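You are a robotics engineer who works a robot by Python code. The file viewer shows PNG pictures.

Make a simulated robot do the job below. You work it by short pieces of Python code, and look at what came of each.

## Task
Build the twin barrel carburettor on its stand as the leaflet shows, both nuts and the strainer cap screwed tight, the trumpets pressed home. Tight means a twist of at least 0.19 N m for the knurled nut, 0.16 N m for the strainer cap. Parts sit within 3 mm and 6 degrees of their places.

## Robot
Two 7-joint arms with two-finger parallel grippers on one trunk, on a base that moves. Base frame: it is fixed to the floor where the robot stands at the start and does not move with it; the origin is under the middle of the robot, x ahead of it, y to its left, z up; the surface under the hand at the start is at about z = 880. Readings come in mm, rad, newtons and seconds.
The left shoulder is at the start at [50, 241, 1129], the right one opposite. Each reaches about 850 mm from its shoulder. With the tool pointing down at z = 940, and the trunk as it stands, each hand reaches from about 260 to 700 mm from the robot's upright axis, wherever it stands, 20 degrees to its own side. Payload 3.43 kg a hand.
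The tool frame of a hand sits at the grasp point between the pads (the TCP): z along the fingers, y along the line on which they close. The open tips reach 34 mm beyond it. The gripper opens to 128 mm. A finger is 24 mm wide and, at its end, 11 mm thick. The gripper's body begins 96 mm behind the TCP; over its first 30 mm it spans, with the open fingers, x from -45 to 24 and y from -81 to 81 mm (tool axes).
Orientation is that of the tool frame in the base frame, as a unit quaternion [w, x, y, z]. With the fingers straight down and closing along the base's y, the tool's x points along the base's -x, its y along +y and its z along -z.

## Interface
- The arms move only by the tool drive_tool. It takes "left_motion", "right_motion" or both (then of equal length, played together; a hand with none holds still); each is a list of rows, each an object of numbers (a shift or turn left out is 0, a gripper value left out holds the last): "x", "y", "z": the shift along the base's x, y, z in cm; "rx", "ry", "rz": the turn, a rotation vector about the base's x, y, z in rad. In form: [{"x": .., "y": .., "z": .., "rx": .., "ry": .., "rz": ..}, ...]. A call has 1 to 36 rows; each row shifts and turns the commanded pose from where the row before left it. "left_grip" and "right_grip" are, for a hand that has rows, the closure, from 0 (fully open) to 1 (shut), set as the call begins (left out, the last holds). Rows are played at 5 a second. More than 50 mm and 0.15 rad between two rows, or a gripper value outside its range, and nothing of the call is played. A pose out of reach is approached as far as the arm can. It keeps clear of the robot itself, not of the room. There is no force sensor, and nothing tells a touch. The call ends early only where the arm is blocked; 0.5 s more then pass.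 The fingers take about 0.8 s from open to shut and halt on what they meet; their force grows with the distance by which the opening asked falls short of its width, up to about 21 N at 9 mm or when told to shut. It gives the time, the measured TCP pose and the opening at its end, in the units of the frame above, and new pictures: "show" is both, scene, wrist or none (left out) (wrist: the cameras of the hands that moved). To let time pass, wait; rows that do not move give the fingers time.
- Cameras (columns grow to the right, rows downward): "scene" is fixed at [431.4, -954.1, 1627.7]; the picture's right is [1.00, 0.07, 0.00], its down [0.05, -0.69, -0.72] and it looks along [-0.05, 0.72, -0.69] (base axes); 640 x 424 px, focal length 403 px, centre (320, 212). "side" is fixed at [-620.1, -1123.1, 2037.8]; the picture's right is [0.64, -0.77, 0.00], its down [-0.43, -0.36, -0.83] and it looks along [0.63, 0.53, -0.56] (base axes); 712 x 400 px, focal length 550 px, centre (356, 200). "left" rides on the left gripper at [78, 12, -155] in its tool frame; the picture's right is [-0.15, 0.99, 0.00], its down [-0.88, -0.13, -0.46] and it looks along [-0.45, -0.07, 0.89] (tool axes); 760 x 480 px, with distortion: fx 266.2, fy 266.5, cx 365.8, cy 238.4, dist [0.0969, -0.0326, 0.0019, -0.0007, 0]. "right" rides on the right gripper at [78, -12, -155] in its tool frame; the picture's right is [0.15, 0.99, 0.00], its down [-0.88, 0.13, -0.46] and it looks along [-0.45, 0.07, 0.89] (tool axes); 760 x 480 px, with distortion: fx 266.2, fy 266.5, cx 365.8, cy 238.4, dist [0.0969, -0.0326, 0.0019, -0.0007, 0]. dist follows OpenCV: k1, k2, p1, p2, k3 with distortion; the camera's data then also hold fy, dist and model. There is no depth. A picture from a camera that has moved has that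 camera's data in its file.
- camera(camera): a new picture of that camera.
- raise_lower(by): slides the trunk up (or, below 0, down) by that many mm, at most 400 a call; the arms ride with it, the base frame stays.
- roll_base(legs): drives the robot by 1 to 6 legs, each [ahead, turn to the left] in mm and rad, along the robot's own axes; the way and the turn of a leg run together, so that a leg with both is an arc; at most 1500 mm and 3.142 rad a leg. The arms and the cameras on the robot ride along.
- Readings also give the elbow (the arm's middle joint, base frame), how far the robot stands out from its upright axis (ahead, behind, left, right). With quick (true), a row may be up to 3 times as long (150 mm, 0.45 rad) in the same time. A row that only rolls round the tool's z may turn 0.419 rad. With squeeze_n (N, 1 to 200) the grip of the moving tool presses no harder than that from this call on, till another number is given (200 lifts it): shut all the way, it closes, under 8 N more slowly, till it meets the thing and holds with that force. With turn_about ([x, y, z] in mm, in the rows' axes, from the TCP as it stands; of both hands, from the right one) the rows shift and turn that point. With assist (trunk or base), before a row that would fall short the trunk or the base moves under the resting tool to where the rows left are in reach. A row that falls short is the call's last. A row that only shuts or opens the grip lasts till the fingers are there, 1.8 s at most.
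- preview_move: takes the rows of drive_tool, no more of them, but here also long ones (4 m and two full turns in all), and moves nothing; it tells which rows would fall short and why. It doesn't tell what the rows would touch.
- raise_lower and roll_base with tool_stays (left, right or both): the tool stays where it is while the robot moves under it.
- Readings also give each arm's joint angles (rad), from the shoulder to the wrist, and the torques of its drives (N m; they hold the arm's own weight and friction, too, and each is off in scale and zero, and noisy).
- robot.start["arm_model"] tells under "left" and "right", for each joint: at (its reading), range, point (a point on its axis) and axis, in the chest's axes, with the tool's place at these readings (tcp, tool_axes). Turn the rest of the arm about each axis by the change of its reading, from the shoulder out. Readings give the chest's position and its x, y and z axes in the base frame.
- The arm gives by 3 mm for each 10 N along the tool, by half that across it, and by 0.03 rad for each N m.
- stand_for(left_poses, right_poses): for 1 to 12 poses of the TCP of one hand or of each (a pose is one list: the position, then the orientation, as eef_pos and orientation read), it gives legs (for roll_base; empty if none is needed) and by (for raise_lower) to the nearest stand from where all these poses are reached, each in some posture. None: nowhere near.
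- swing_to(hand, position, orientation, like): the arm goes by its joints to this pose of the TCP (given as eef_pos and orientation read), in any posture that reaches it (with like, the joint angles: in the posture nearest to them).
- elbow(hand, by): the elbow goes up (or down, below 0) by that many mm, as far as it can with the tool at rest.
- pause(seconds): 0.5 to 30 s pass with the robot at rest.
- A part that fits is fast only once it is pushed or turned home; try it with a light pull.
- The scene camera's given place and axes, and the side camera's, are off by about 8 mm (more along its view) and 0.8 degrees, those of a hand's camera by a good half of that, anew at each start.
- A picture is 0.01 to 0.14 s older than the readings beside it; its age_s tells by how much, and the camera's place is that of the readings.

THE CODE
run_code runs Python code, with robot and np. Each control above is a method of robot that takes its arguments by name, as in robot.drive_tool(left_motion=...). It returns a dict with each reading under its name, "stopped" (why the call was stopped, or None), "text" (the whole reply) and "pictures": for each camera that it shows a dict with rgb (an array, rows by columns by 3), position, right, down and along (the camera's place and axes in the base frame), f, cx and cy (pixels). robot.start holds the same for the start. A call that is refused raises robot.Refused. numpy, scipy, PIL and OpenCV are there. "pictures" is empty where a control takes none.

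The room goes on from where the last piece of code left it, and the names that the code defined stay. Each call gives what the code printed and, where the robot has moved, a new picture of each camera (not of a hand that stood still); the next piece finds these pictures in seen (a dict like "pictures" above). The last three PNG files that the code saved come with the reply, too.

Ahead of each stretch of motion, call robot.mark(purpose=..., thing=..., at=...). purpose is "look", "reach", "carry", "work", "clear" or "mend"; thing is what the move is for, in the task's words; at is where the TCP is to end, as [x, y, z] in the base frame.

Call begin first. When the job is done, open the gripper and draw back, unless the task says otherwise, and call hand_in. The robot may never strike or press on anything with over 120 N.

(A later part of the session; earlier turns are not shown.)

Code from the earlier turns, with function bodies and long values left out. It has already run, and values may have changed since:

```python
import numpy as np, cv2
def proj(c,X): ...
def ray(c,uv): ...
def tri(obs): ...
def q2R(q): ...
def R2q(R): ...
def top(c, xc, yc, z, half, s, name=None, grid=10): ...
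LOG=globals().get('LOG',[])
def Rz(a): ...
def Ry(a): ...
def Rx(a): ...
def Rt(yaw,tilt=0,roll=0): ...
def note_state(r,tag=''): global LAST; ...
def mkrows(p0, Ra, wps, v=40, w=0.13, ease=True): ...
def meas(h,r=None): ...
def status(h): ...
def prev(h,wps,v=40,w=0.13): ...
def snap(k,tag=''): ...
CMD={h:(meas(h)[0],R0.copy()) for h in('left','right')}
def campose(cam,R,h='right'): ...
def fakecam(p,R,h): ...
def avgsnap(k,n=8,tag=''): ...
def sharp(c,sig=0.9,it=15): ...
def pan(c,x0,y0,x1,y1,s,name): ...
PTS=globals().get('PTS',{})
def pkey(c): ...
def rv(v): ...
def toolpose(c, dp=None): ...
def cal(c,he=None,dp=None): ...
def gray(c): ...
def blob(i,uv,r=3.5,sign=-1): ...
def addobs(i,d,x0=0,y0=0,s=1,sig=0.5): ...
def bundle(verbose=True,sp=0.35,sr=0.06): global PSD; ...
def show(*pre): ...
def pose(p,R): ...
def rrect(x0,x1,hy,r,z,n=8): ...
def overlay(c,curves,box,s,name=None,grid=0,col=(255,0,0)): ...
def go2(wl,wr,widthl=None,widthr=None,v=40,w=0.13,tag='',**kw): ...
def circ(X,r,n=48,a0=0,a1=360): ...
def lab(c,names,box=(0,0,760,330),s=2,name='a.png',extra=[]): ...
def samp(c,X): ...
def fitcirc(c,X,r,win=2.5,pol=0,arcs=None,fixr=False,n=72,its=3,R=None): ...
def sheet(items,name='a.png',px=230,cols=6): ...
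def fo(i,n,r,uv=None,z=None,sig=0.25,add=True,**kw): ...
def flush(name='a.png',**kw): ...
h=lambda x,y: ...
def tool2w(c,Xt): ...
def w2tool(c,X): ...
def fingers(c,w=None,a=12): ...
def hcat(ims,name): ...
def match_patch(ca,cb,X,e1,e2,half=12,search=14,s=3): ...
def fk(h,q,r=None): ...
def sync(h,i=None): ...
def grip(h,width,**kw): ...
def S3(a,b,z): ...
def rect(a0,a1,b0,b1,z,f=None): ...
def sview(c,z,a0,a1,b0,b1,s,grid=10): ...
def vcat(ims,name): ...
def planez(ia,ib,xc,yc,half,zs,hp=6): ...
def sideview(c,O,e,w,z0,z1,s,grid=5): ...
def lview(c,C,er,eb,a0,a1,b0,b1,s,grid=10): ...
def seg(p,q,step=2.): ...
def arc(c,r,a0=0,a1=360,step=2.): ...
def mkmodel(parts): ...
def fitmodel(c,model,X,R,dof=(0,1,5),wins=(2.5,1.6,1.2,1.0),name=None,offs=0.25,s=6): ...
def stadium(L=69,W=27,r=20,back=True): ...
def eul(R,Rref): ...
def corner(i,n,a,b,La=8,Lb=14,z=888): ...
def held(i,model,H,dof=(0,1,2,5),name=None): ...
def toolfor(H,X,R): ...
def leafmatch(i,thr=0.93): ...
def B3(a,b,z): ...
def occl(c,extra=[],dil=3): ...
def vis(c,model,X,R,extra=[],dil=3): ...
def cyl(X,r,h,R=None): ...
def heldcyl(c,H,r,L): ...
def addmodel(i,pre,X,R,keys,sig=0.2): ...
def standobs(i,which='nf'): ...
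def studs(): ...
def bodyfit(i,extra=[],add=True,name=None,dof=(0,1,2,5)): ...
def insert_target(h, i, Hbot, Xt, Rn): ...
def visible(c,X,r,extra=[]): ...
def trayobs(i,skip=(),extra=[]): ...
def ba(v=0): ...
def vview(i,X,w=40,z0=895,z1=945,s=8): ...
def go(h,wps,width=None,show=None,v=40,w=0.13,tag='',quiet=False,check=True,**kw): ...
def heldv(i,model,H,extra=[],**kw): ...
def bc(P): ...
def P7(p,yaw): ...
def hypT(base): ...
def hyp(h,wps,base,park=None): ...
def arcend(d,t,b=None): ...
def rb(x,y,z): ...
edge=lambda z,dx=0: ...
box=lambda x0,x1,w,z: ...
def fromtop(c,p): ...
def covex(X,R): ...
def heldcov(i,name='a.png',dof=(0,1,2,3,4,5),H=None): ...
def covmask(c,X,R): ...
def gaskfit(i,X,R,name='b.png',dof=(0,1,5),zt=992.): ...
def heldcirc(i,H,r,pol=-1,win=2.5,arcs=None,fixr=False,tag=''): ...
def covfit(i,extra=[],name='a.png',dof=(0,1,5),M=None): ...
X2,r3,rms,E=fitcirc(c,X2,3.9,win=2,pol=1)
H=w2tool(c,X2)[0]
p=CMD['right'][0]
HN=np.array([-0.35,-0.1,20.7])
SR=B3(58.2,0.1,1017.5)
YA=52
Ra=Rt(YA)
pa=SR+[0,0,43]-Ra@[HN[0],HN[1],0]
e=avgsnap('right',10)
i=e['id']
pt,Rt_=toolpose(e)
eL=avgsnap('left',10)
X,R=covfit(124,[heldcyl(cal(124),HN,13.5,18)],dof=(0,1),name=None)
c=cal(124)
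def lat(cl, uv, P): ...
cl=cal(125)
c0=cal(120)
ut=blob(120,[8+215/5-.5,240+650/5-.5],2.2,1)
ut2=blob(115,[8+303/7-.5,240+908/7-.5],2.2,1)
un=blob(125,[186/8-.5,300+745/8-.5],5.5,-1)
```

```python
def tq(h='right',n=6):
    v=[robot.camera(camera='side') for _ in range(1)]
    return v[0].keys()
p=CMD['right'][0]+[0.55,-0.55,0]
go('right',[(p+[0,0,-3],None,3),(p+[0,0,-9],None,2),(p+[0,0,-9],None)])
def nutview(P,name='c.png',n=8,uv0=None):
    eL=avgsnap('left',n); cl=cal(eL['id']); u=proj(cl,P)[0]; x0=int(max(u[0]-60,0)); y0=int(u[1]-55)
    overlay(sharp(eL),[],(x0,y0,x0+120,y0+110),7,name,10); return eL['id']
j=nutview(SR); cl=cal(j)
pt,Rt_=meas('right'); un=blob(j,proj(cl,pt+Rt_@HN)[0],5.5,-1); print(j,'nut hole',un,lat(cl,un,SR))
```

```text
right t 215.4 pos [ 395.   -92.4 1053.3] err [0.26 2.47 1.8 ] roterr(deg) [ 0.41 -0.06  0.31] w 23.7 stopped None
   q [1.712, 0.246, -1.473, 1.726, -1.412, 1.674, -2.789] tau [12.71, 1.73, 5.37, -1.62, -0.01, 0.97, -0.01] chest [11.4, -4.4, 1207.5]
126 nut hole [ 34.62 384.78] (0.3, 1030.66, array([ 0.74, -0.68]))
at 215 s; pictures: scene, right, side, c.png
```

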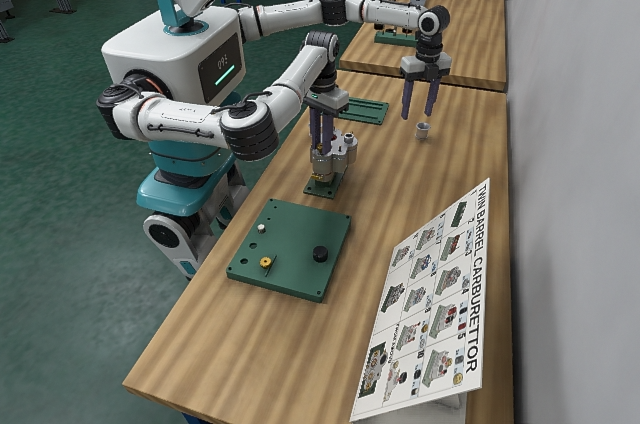

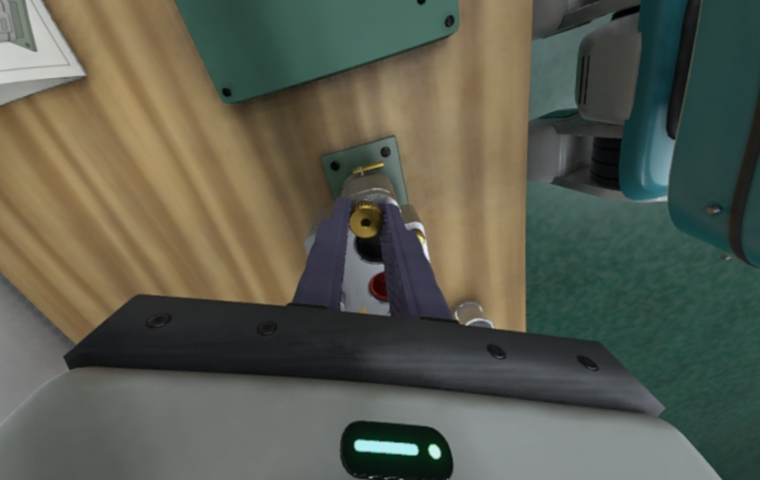

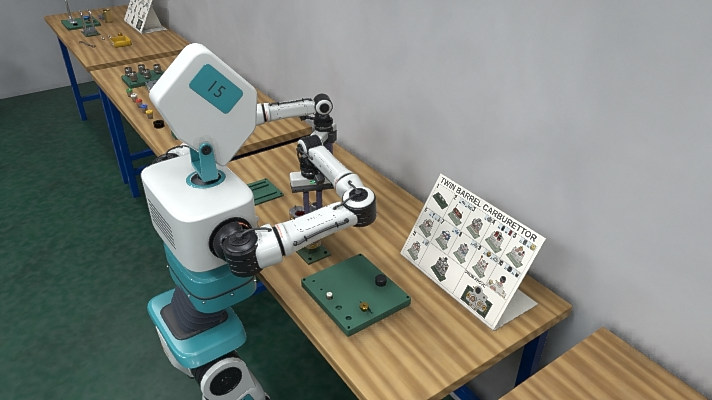

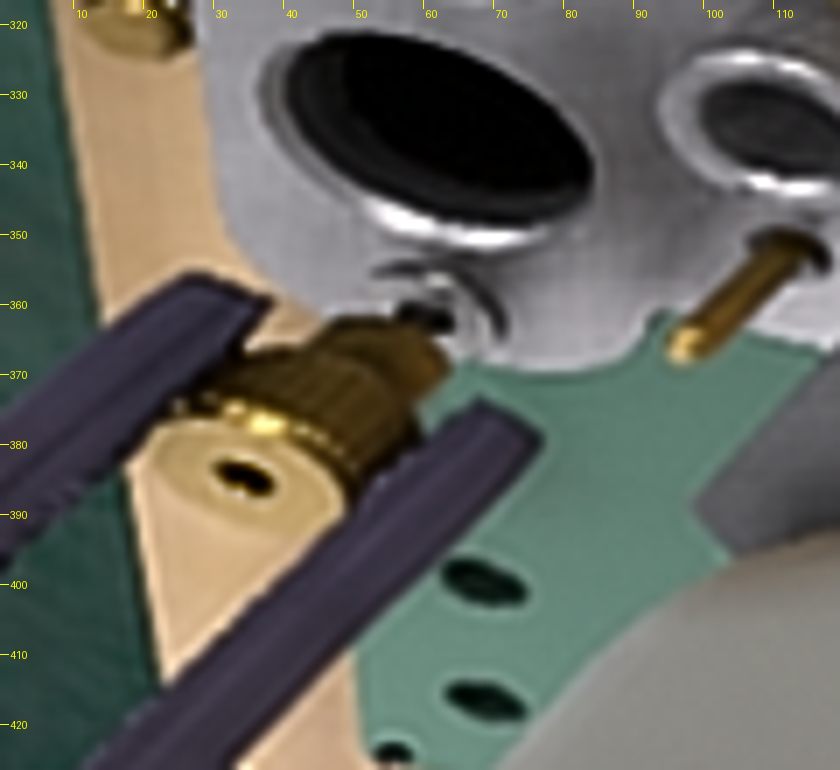

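```python
for rows in ([dict(rz=-0.3)],[dict(rz=-0.3,z=-0.01)]):
    try: print(robot.preview_move(right_motion=rows)['text'][:200])
    except Exception as ex: print(ex)
robot.mark(purpose='work',thing='knurled nut',at=[float(SR[0]),float(SR[1]),1046.])
p=CMD['right'][0]; YN=YA-90
go('right',[(p+[0,0.8,-3],Rt(YN)),(p+[0,0.8,-3],Rt(YN))],w=0.145)
j=nutview(SR); cl=cal(j)
pt,Rt_=meas('right'); un=blob(j,proj(cl,pt+Rt_@HN)[0],5.5,-1); print(j,'nut hole',un,lat(cl,un,SR))
print([robot.camera(camera='side').get('right_joint torques') for _ in range(3)])
```

```text
every row is in reach
every row is in reach
right t 217.9 pos [ 395.   -93.8 1050.7] err [0.26 0.27 2.2 ] roterr(deg) [ 0.25 -0.33  0.08] w 23.7 stopped None
   q [1.78, 0.248, -1.555, 1.73, -1.363, 1.599, -1.222] tau [11.5, 1.55, 4.48, -1.04, 0.42, 0.53, 0.04] chest [10.9, -4.5, 1208.1]
127 nut hole [ 40.59 396.53] (12.43, 1037.24, array([ 0.75, -0.66]))
[None, None, None]
at 218 s; pictures: scene, right, side, c.png
```

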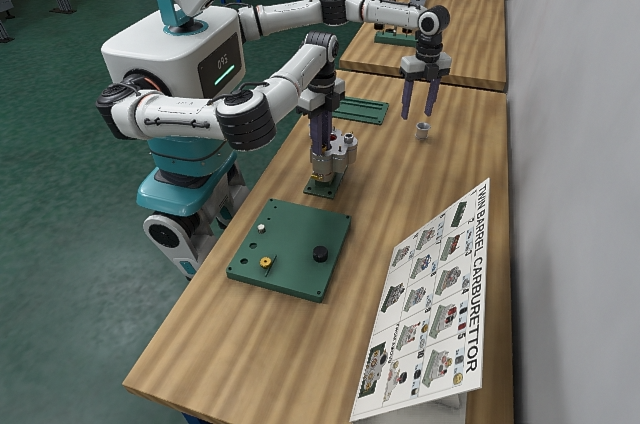

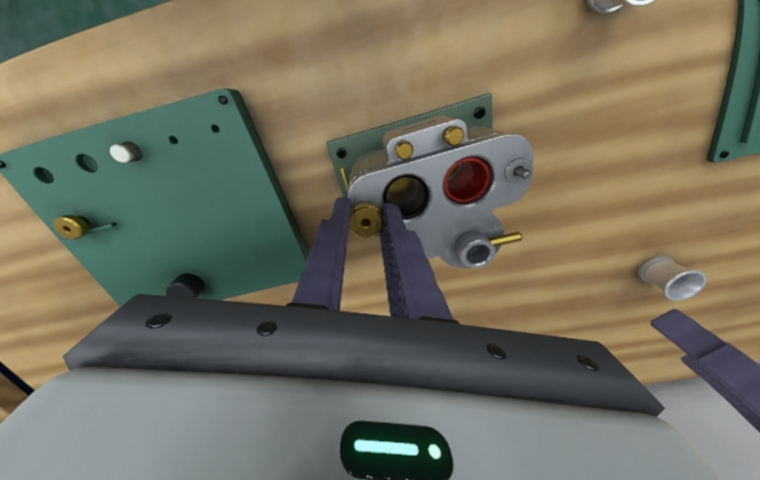

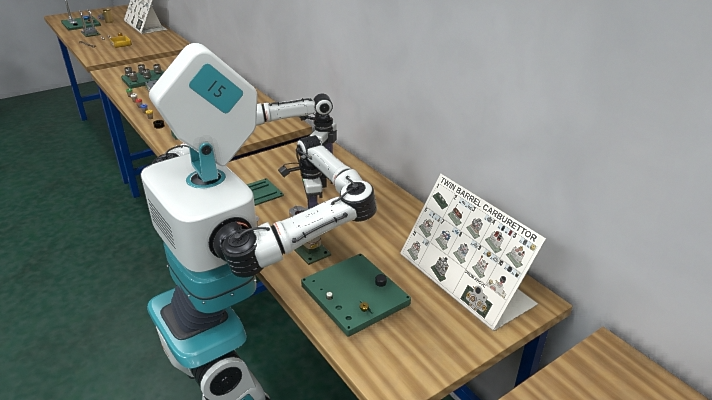

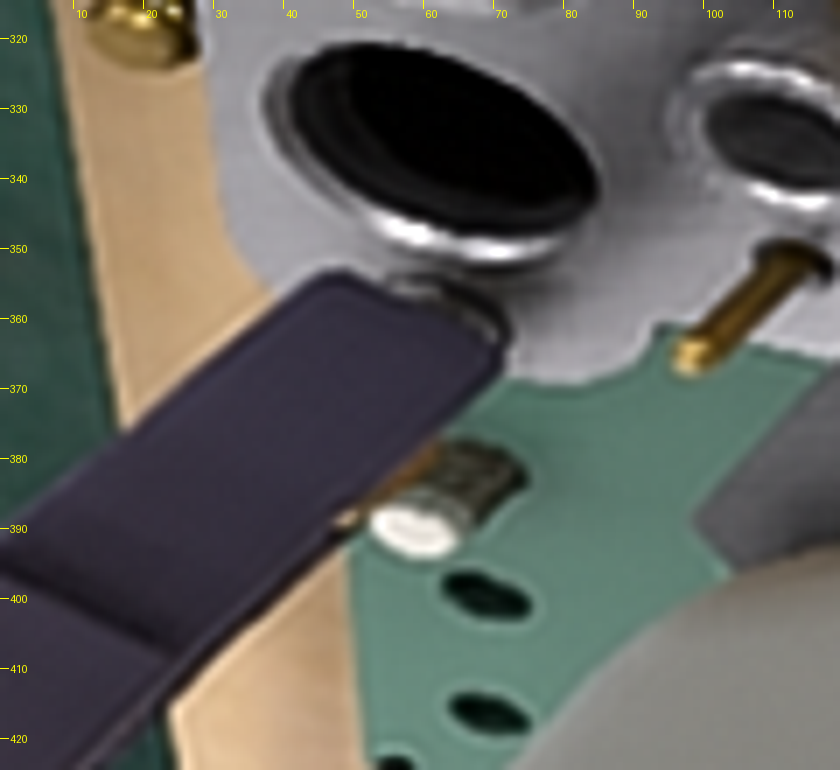

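```python
def turn(dyaw,dz=0,step=0.3,settle=1,width=None,h='right',dxy=(0,0)):
    n=int(np.ceil(abs(np.radians(dyaw))/step)); p,R=CMD[h]
    rows=[dict(rz=float(np.radians(dyaw)/n),z=float(dz/n/10),x=float(dxy[0]/n/10),y=float(dxy[1]/n/10)) if any(dxy) else dict(rz=float(np.radians(dyaw)/n),z=float(dz/n/10)) for _ in range(n)]+[dict(x=0.)]*settle
    a={h+'_motion':rows}
    if width is not None: a[h+'_grip']=float(np.clip(1-width/128,0,1))
    r=robot.drive_tool(**a); note_state(r); CMD[h]=(p+[dxy[0],dxy[1],dz],Rz(dyaw)@R); status(h)
    if r['stopped'] or 'short' in r['text']: print(r['text']); CMD[h]=meas(h); raise RuntimeError('stopped')
    return r
turn(-90,-1.0); YN-=90
j=nutview(SR); cl=cal(j)
pt,Rt_=meas('right'); un=blob(j,proj(cl,pt+Rt_@HN)[0],5.5,-1); print(j,'nut hole',un,lat(cl,un,SR), 'rod',blob(j,[98,364],2.5,1))
```

```text
right t 219.4 pos [ 395.4  -93.2 1050.1] err [0.66 0.87 2.6 ] roterr(deg) [ 0.2  -0.16  0.21] w 23.7 stopped None
   q [1.888, 0.241, -1.681, 1.726, -1.272, 1.489, 0.316] tau [11.78, 1.21, 4.15, -1.74, 0.26, 0.48, 0.0] chest [10.8, -4.6, 1209.8]
128 nut hole [ 37.43 381.97] (1.32, 1028.8, array([ 0.74, -0.68])) rod [ 97.46 365.78]
at 219 s; pictures: scene, right, side, c.png
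```

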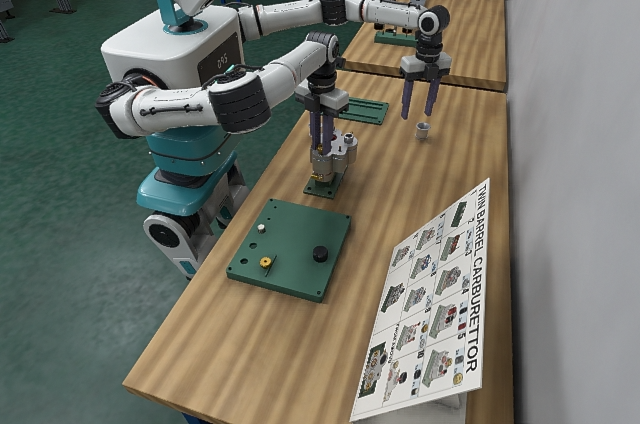

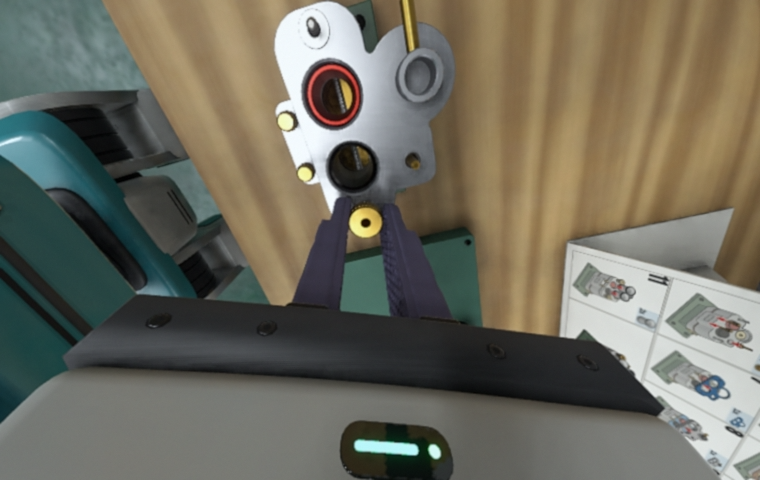

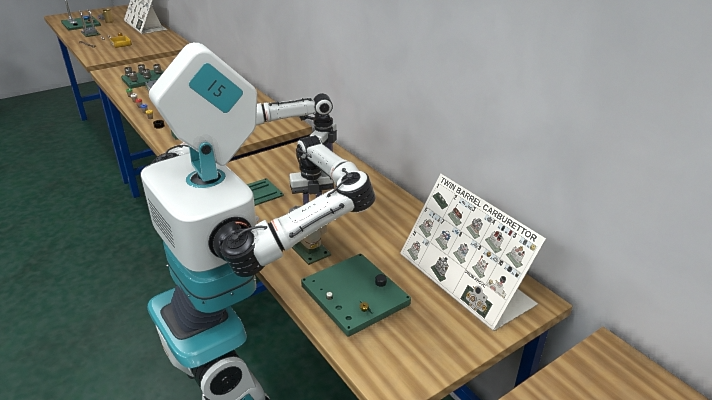

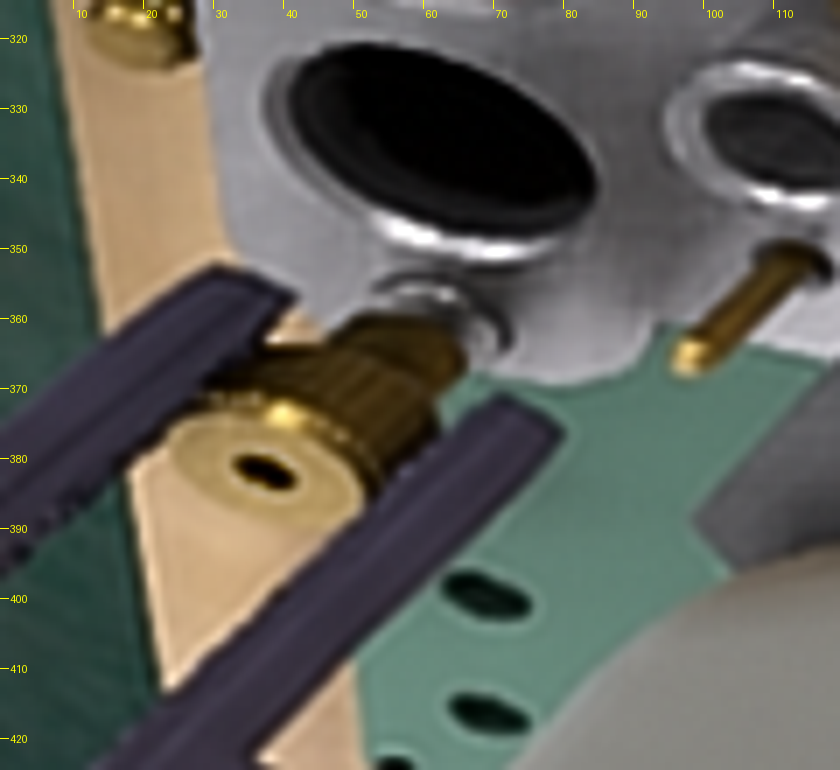

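```python
turn(-146,-0.8,step=0.37); YN-=146
j=nutview(SR); cl=cal(j)
pt,Rt_=meas('right'); un=blob(j,proj(cl,pt+Rt_@HN)[0],5.5,-1); print(j,'nut hole',un,lat(cl,un,SR), 'rod',blob(j,[97.5,365.5],2.5,1))
```

```text
right t 221.2 pos [ 395.   -94.4 1050.3] err [ 0.26 -0.33  3.6 ] roterr(deg) [ 0.08 -0.08  0.19] w 23.7 stopped None
   q [2.138, 0.178, -1.957, 1.724, -1.033, 1.257, 2.758] tau [10.56, 0.84, 3.7, -2.63, 0.37, 0.03, 0.04] chest [11.2, -4.7, 1209.2]
129 nut hole [ 37.21 380.19] (0.15, 1027.97, array([ 0.73, -0.68])) rod [ 97.88 365.29]
at 221 s; pictures: scene, right, side, c.png
```

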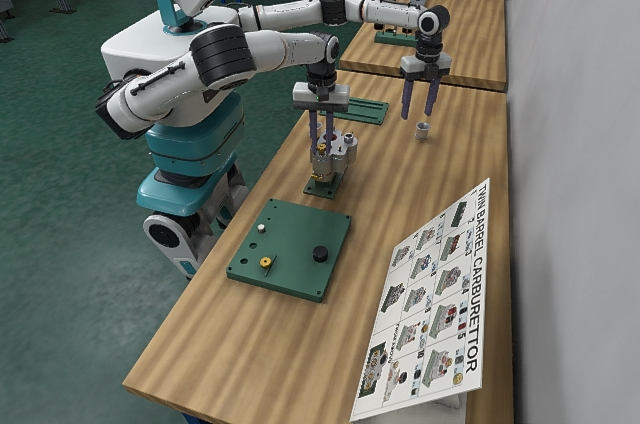

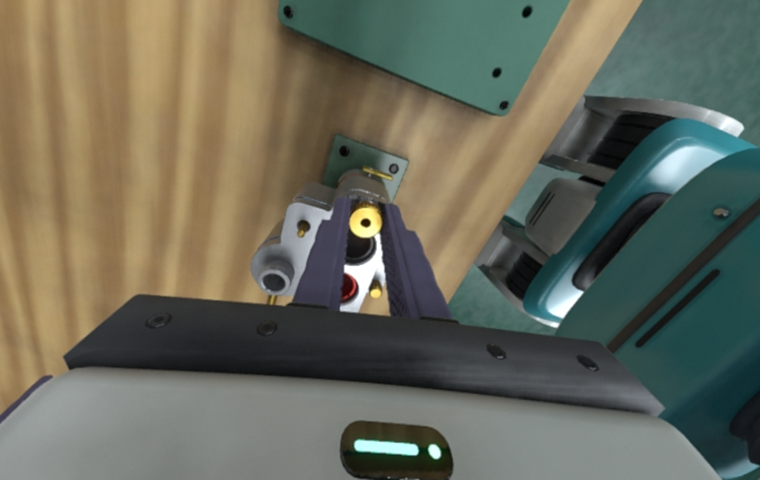

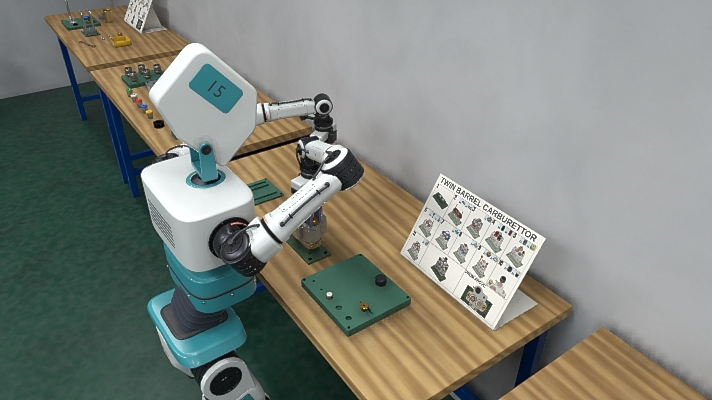

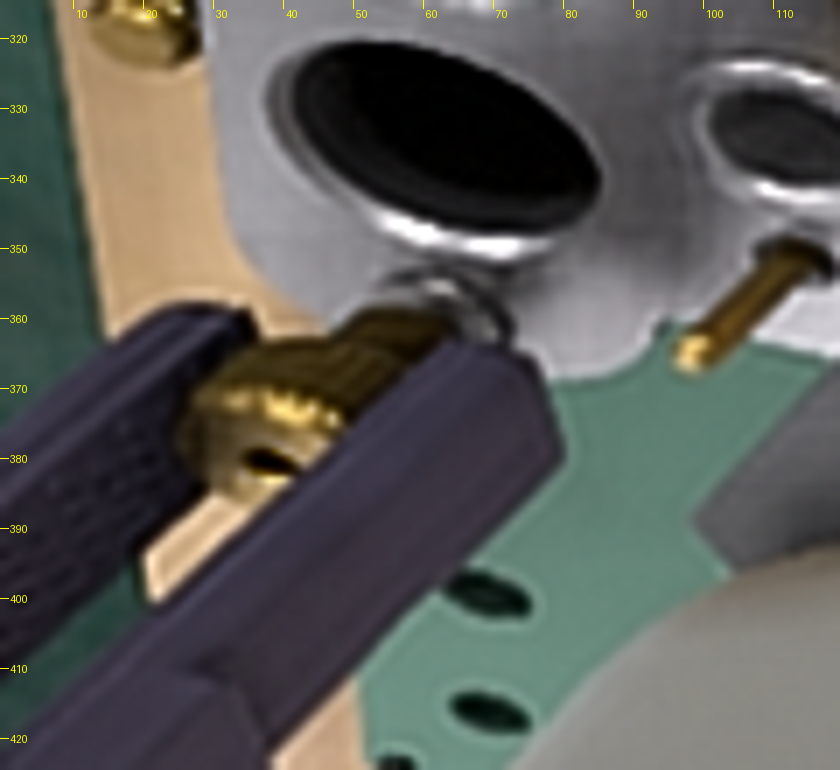

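```python
grip('right',35)
turn(326,+2.0,step=0.41); YN+=326
j=nutview(SR,'b.png'); cl=cal(j)
un=blob(j,un,5.5,-1); print(j,'nut hole',un,lat(cl,un,SR), 'rod',blob(j,[97.5,365.5],2.5,1))
e=avgsnap('right',6); i=e['id']; c=cal(i)
X2,r3,rms,E=fitcirc(c,[SR[0],SR[1],1028.3],3.4,win=2,pol=1); print(X2,r3,w2tool(c,X2))
```

```text
right t 221.9 pos [ 394.   -94.  1045.8] err [-0.74  0.07 -0.9 ] roterr(deg) [0.   0.   0.03] w 34.6 stopped None
   q [2.136, 0.178, -1.962, 1.731, -1.038, 1.25, 2.765] tau [12.02, 1.81, 5.43, -3.43, 0.12, -0.08, -0.06] chest [11.4, -4.7, 1209.1]
right t 225.1 pos [ 395.3  -93.7 1048.4] err [ 0.56  0.37 -0.3 ] roterr(deg) [0.31 0.15 0.21] w 34.6 stopped None
   q [1.707, 0.244, -1.484, 1.728, -1.419, 1.663, -2.787] tau [13.02, 0.99, 6.42, -1.19, 0.07, 0.02, 0.01] chest [11.5, -4.7, 1209.5]
130 nut hole [ 37.73 381.2 ] (1.17, 1028.1, array([ 0.73, -0.68])) rod [ 97.52 365.48]
[ 396.4   -92.77 1028.3 ] 3.565116674577697 [[-1.36 -0.62 20.1 ]]
at 225 s; pictures: scene, right, side, b.png
```

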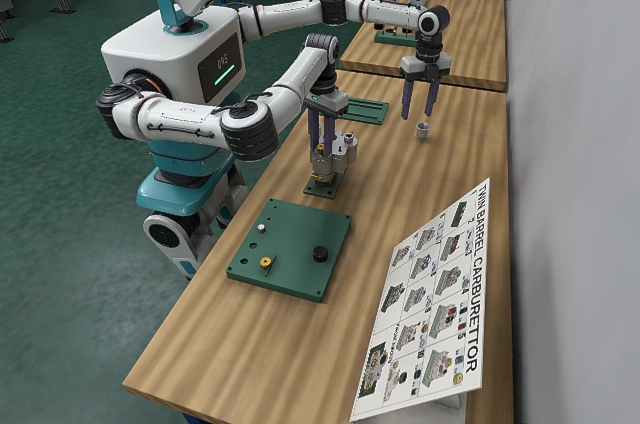

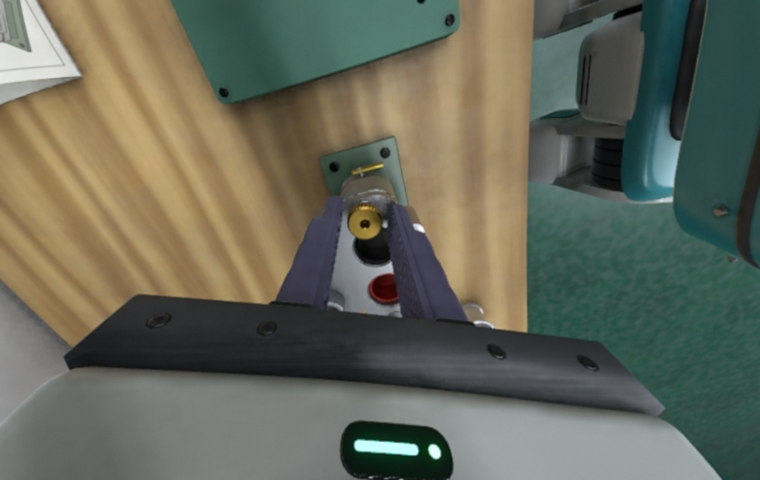

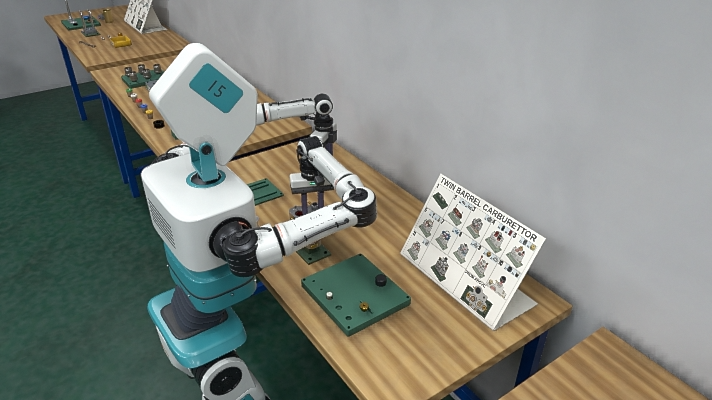

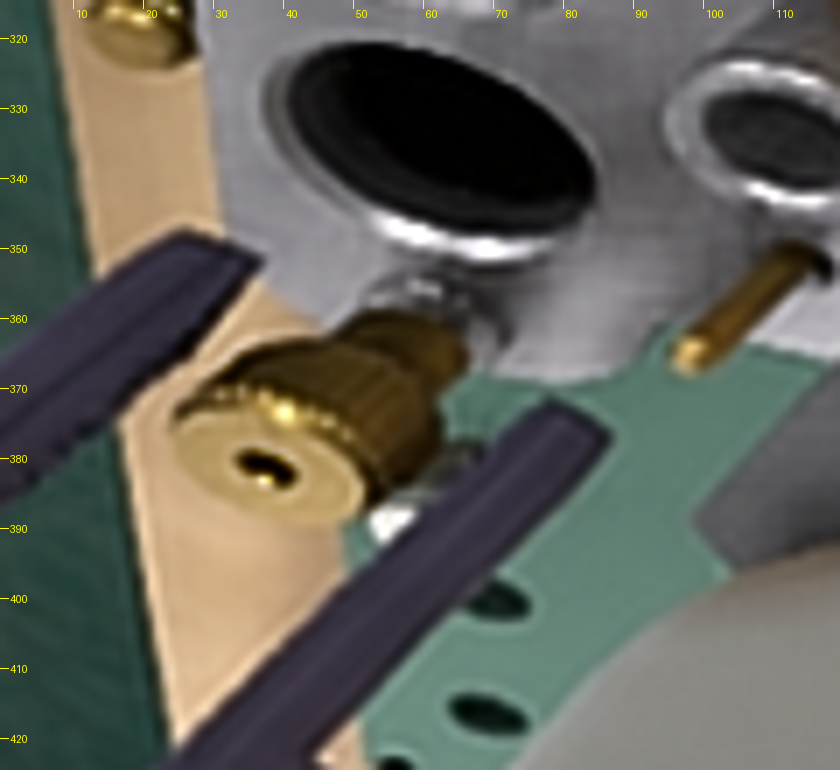

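```python
p=CMD['right'][0]+[0.6,0.45,0]
go('right',[(p,None)]*4,width=0)
turn(-180,-1.6,step=0.37,settle=0); YN-=180
j=nutview(SR,'b.png'); cl=cal(j)
un=blob(j,un,5.5,-1); print(j,'nut hole',un,lat(cl,un,SR), 'rod',blob(j,[97.5,365.5],2.5,1))
```

```text
right t 226.5 pos [ 395.4  -94.  1048.4] err [ 0.06 -0.38 -0.3 ] roterr(deg) [0.31 0.15 0.21] w 23.8 stopped None
   q [1.707, 0.244, -1.485, 1.728, -1.419, 1.663, -2.786] tau [12.95, 0.24, 6.42, -1.11, 0.36, -0.12, -0.02] chest [11.5, -4.8, 1209.5]
right t 228.8 pos [ 396.3  -93.3 1047.8] err [0.96 0.32 0.7 ] roterr(deg) [-0.   -0.26 -0.15] w 23.7 stopped None
   q [1.881, 0.237, -1.672, 1.724, -1.281, 1.497, 0.326] tau [12.43, 2.06, 4.73, -1.82, 0.11, 0.25, 0.04] chest [10.6, -3.7, 1207.3]
132 nut hole [ 38.42 380.65] (1.18, 1027.68, array([ 0.73, -0.68])) rod [ 97.49 365.26]
at 229 s; pictures: scene, right, side, b.png
```

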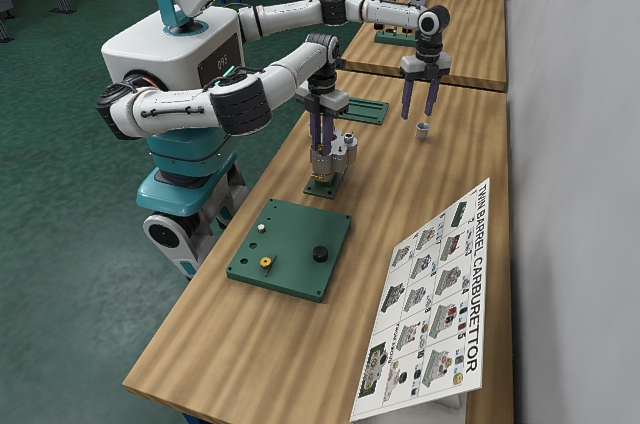

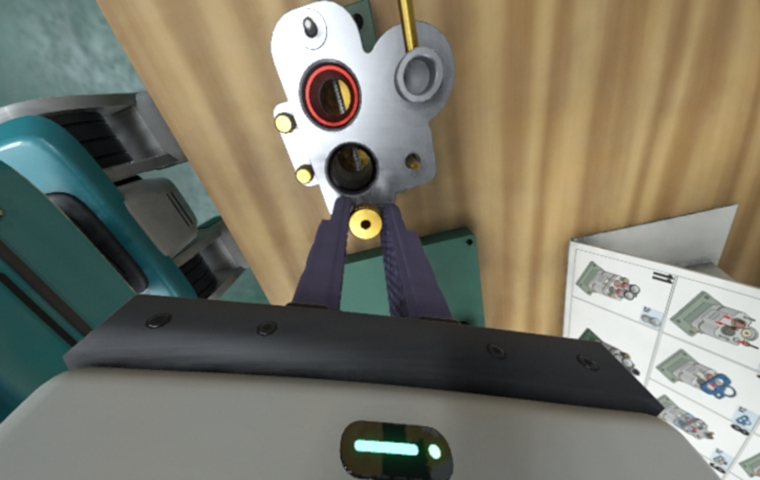

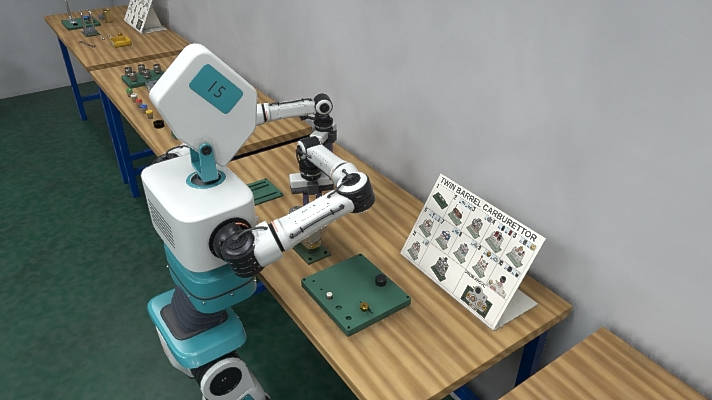

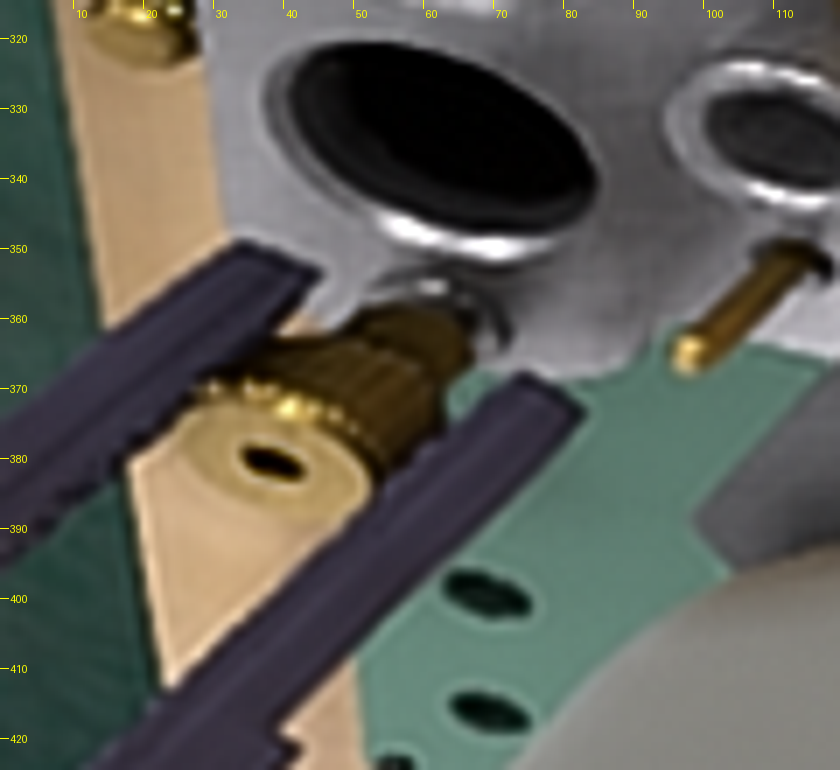

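```python
turn(-146,-0.6,step=0.41,settle=0); YN-=146
cl=cal(132); S0=np.array(SR)+np.r_[0.8*np.array([.73,-.68]),0]
cv=[circ([S0[0],S0[1],1006.4],8.85),circ([S0[0],S0[1],1004.6],8.85),circ([S0[0],S0[1],1027.7],11.7),circ([S0[0],S0[1],1009.5],7.5)]
a=overlay(sharp(cl),cv,(15,335,95,400),12); b=overlay(sharp(cal(120)),[],(15,335,95,400),12); hcat([a,b],'a.png')
```

```text
right t 230.5 pos [ 394.   -93.6 1046.9] err [-1.34  0.02  0.4 ] roterr(deg) [-0.08 -0.08  0.03] w 23.7 stopped None
   q [2.124, 0.18, -1.944, 1.726, -1.051, 1.267, 2.772] tau [11.23, 0.7, 4.67, -2.53, 0.39, -0.3, 0.05] chest [9.7, -4.1, 1209.2]
at 231 s; pictures: scene, right, side, a.png
```

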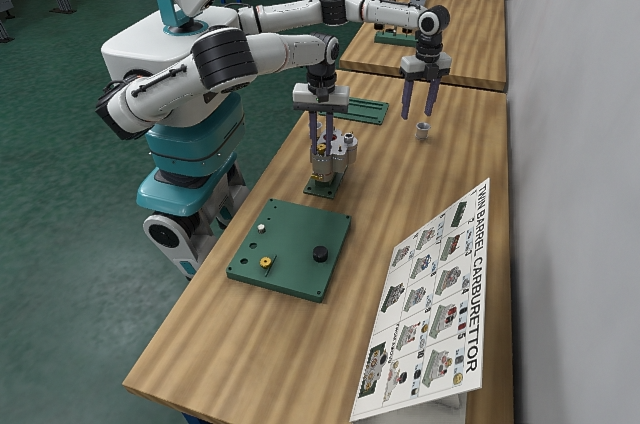

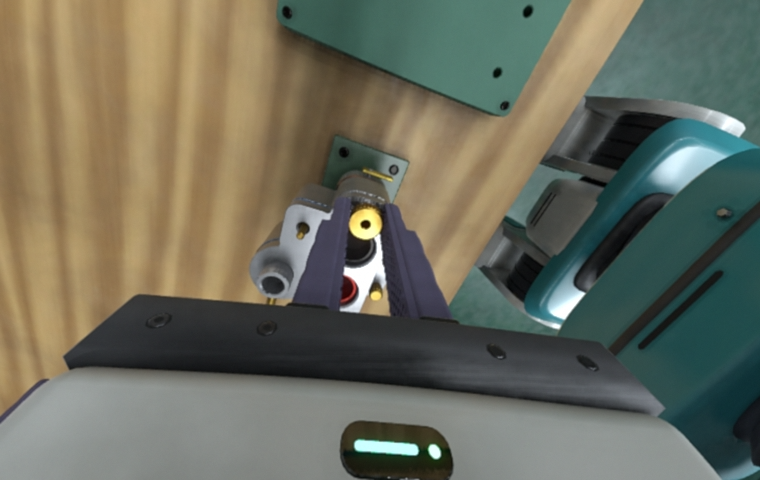

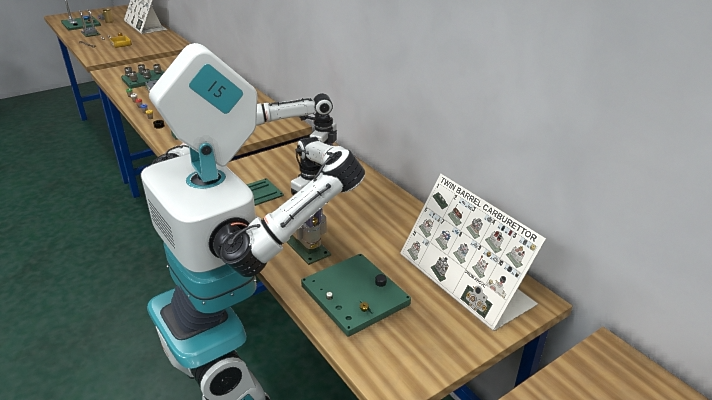

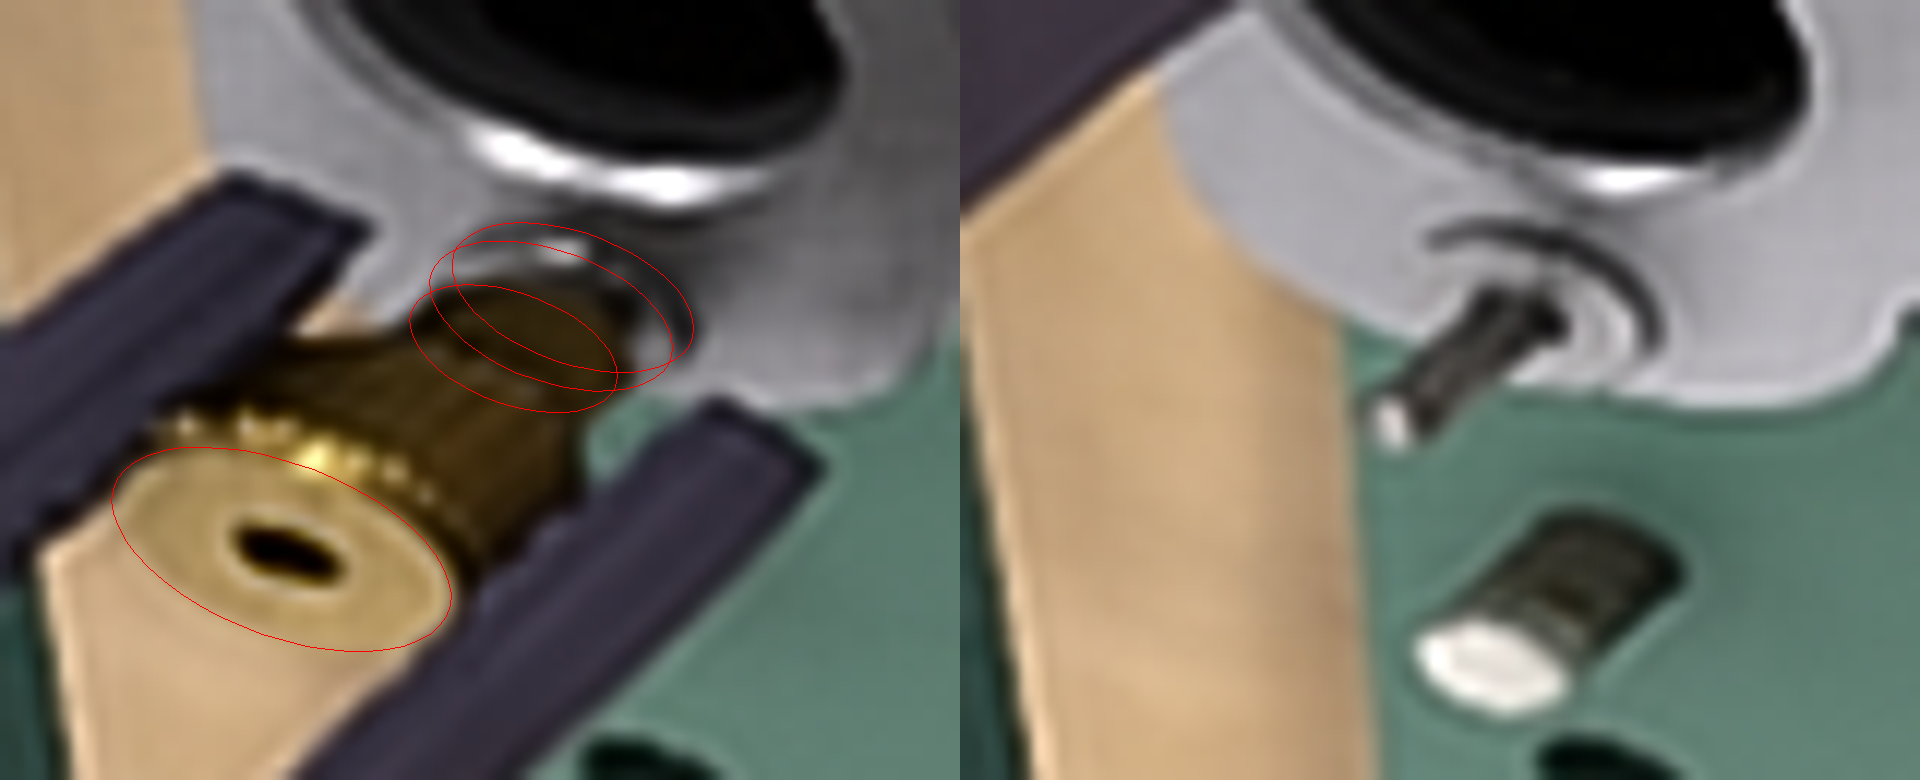

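```python
def rewind(ang=326,dz=0.5,w=35):
    global YN
    grip('right',w); turn(ang,dz,step=0.41,settle=0); YN+=ang
def screw(segs,rate=1.3,step=0.41):
    global YN
    for a in segs:
        turn(-a,-rate*a/360,step=step,settle=0); YN-=a
        t7=LAST['right_joint torques'][6]
        if t7>0.2: print('TORQUE',t7); return True
    return False
rewind()
j=nutview(SR,'b.png'); cl=cal(j); un=blob(j,un,5.5,-1); print(j,'nut hole',un,lat(cl,un,SR), 'rod',blob(j,[97.5,365.5],2.5,1))
grip('right',0)
print(screw([180,146],rate=1.8))
j=nutview(SR,'c.png'); cl=cal(j); un2=blob(j,un,5.5,-1); print(j,'nut hole',un2,lat(cl,un2,SR), 'rod',blob(j,[97.5,365.5],2.5,1))
```

```text
right t 231.5 pos [ 395.4  -93.8 1046.5] err [ 0.06 -0.18 -0.  ] roterr(deg) [-0.08 -0.08 -0.05] w 34.6 stopped None
   q [2.122, 0.176, -1.946, 1.726, -1.052, 1.264, 2.775] tau [11.98, 2.38, 5.78, -3.62, 0.06, -0.02, -0.09] chest [9.8, -4.0, 1209.2]
right t 234.7 pos [ 395.6  -95.  1046.4] err [ 0.26 -1.38 -0.6 ] roterr(deg) [-0.05  0.36  0.36] w 34.6 stopped None
   q [1.7, 0.239, -1.48, 1.719, -1.422, 1.674, -2.791] tau [13.08, 0.25, 6.25, -1.57, 0.12, 0.01, 0.02] chest [9.8, -4.2, 1207.5]
133 nut hole [ 38.5  379.79] (0.86, 1027.13, array([ 0.73, -0.68])) rod [ 97.56 364.78]
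right t 235.5 pos [ 395.2  -94.6 1046.2] err [-0.14 -0.98 -0.8 ] roterr(deg) [-0.05 -0.15  0.31] w 24.1 stopped None
   q [1.702, 0.241, -1.48, 1.73, -1.428, 1.669, -2.784] tau [13.11, 0.91, 6.43, -1.55, -0.02, 0.05, 0.02] chest [9.8, -4.0, 1207.5]
right t 237.5 pos [ 394.6  -93.  1046. ] err [-0.74  0.62 -0.1 ] roterr(deg) [ 0.26 -0.    0.05] w 24.1 stopped None
   q [1.869, 0.241, -1.676, 1.728, -1.288, 1.492, 0.323] tau [12.93, 2.16, 5.64, -1.98, 0.44, 0.5, 0.02] chest [9.8, -4.2, 1208.2]
right t 239.3 pos [ 396.1  -94.3 1044.3] err [ 0.76 -0.68 -1.07] roterr(deg) [ 0.08 -0.08  0.11] w 24.1 stopped None
   q [2.1, 0.187, -1.93, 1.728, -1.075, 1.276, 2.779] tau [12.76, 2.2, 5.51, -3.12, 0.14, -0.14, 0.06] chest [9.7, -4.5, 1208.0]
False
134 nut hole [ 40.37 379.71] (1.67, 1026.3, array([ 0.74, -0.68])) rod [ 97.25 366.29]
at 239 s; pictures: scene, side, b.png, c.png
```

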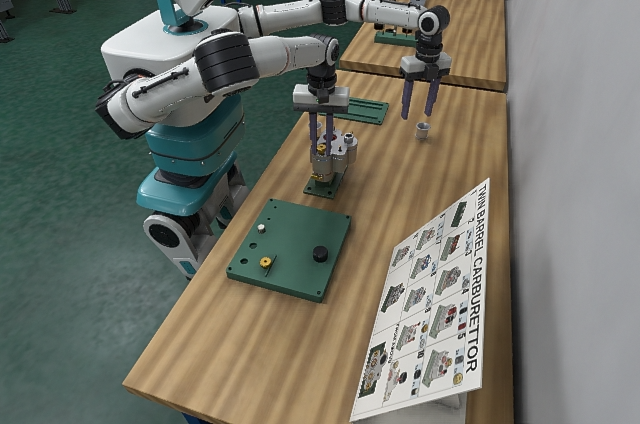

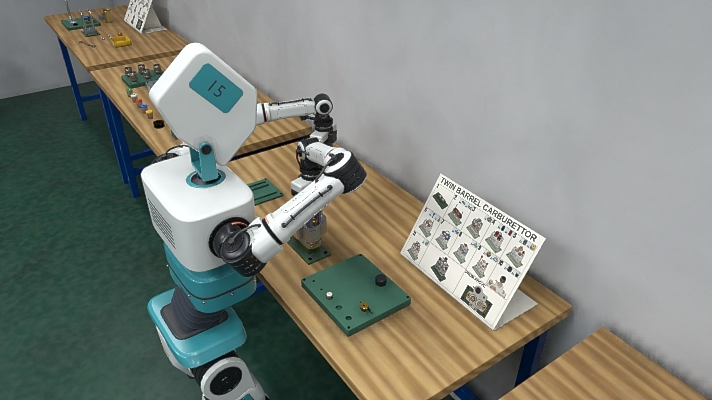

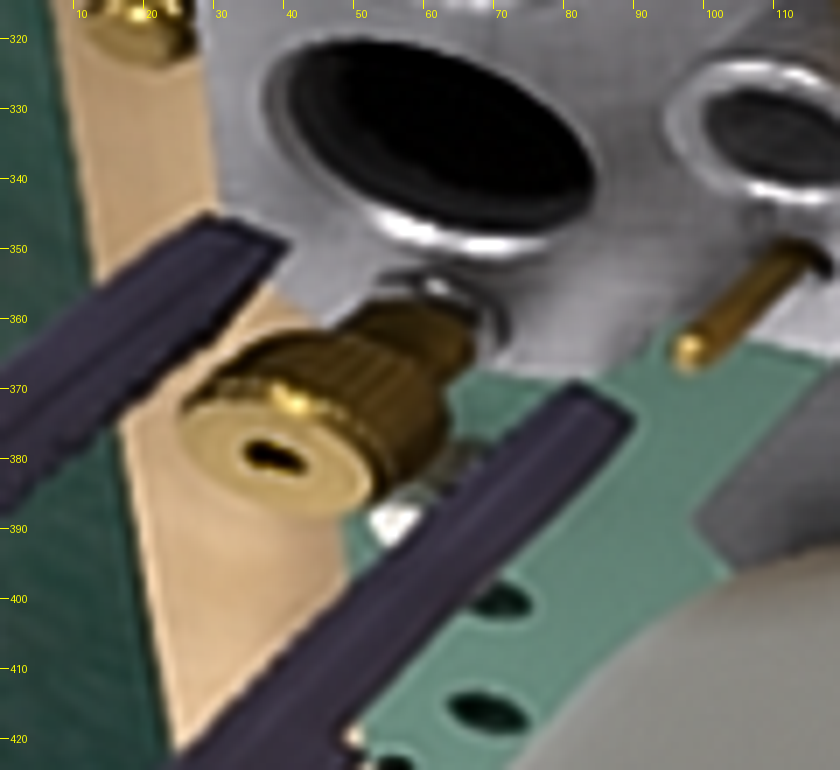

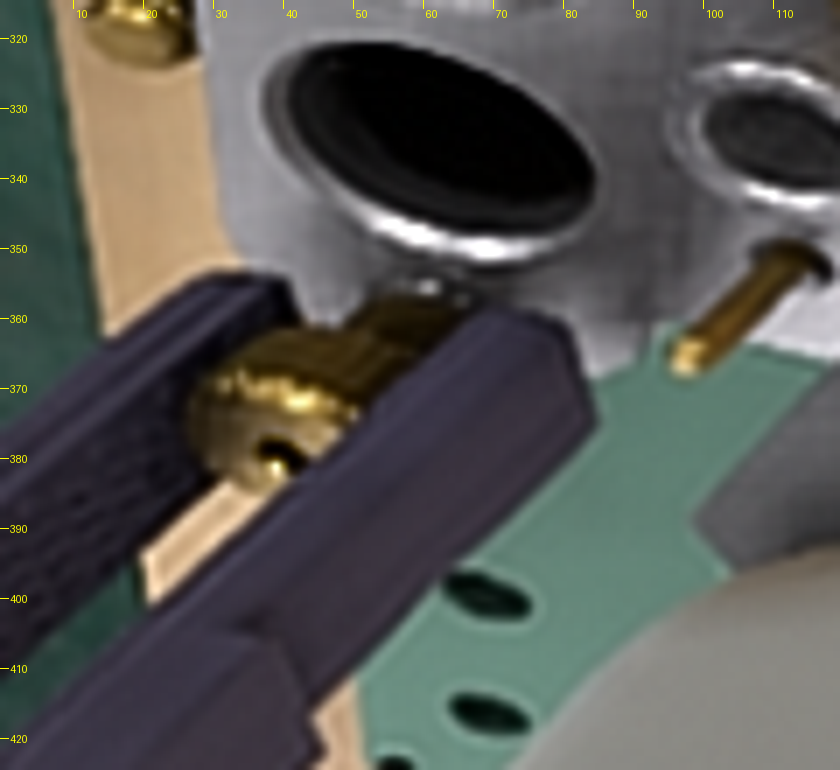

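```python
rewind(dz=0.3)
j=nutview(SR,'b.png'); cl=cal(j); un=blob(j,un2,5.5,-1); print(j,'nut hole',un,lat(cl,un,SR), 'rod',blob(j,[97.5,365.5],2.5,1))
grip('right',0)
print(screw([110,108,108],rate=1.5,step=0.33),YN)
j=nutview(SR,'c.png'); cl=cal(j); un2=blob(j,un,5.5,-1); print(j,'nut hole',un2,lat(cl,un2,SR), 'rod',blob(j,[97.5,365.5],2.5,1))
```

```text
right t 240.1 pos [ 396.   -94.3 1044.3] err [ 0.66 -0.68 -1.07] roterr(deg) [ 0.08 -0.08  0.11] w 35.0 stopped None
   q [2.1, 0.187, -1.929, 1.728, -1.075, 1.276, 2.779] tau [12.15, 2.31, 5.53, -3.44, 0.11, -0.03, -0.07] chest [9.7, -4.5, 1208.0]
right t 243.5 pos [ 396.1  -94.2 1043.8] err [ 0.76 -0.58 -1.87] roterr(deg) [0.21 0.1  0.21] w 35.0 stopped None
   q [1.689, 0.243, -1.485, 1.728, -1.436, 1.662, -2.786] tau [13.01, 0.95, 6.87, -1.0, 0.16, -0.04, -0.08] chest [10.5, -4.2, 1211.0]
135 nut hole [ 39.93 379.18] (1.17, 1026.28, array([ 0.73, -0.68])) rod [ 97.48 365.07]
right t 244.2 pos [ 396.   -94.1 1043.8] err [ 0.66 -0.48 -1.87] roterr(deg) [0.16 0.2  0.21] w 23.9 stopped None
   q [1.689, 0.243, -1.485, 1.728, -1.435, 1.662, -2.787] tau [13.12, 0.82, 6.48, -1.13, 0.1, -0.08, 0.02] chest [10.5, -4.2, 1211.0]
right t 245.8 pos [ 394.9  -92.6 1043.2] err [-0.44  1.02 -2.01] roterr(deg) [ 0.14 -0.21  0.2 ] w 23.9 stopped None
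   q [1.772, 0.244, -1.574, 1.733, -1.374, 1.581, -0.873] tau [13.28, 0.52, 6.28, -1.64, 0.16, 0.02, -0.06] chest [10.5, -3.5, 1211.0]
right t 247.5 pos [ 395.3  -92.7 1042.9] err [-0.04  0.92 -1.86] roterr(deg) [-0.21 -0.14  0.01] w 23.9 stopped None
   q [1.915, 0.23, -1.724, 1.728, -1.253, 1.454, 0.979] tau [12.79, 1.13, 6.0, -1.45, 0.57, 0.26, -0.04] chest [10.1, -4.7, 1209.6]
right t 249.0 pos [ 394.6  -93.6 1043.5] err [-0.74  0.02 -0.81] roterr(deg) [-0.25 -0.07  0.27] w 23.9 stopped None
   q [2.086, 0.187, -1.918, 1.726, -1.087, 1.288, 2.787] tau [11.21, 0.85, 4.8, -1.93, 0.75, 0.08, 0.02] chest [9.9, -4.5, 1209.9]
False -274
136 nut hole [ 40.68 378.37] (-0.33, 1024.62, array([ 0.73, -0.68])) rod [ 97.01 366.31]
at 249 s; pictures: scene, side, b.png, c.png
```

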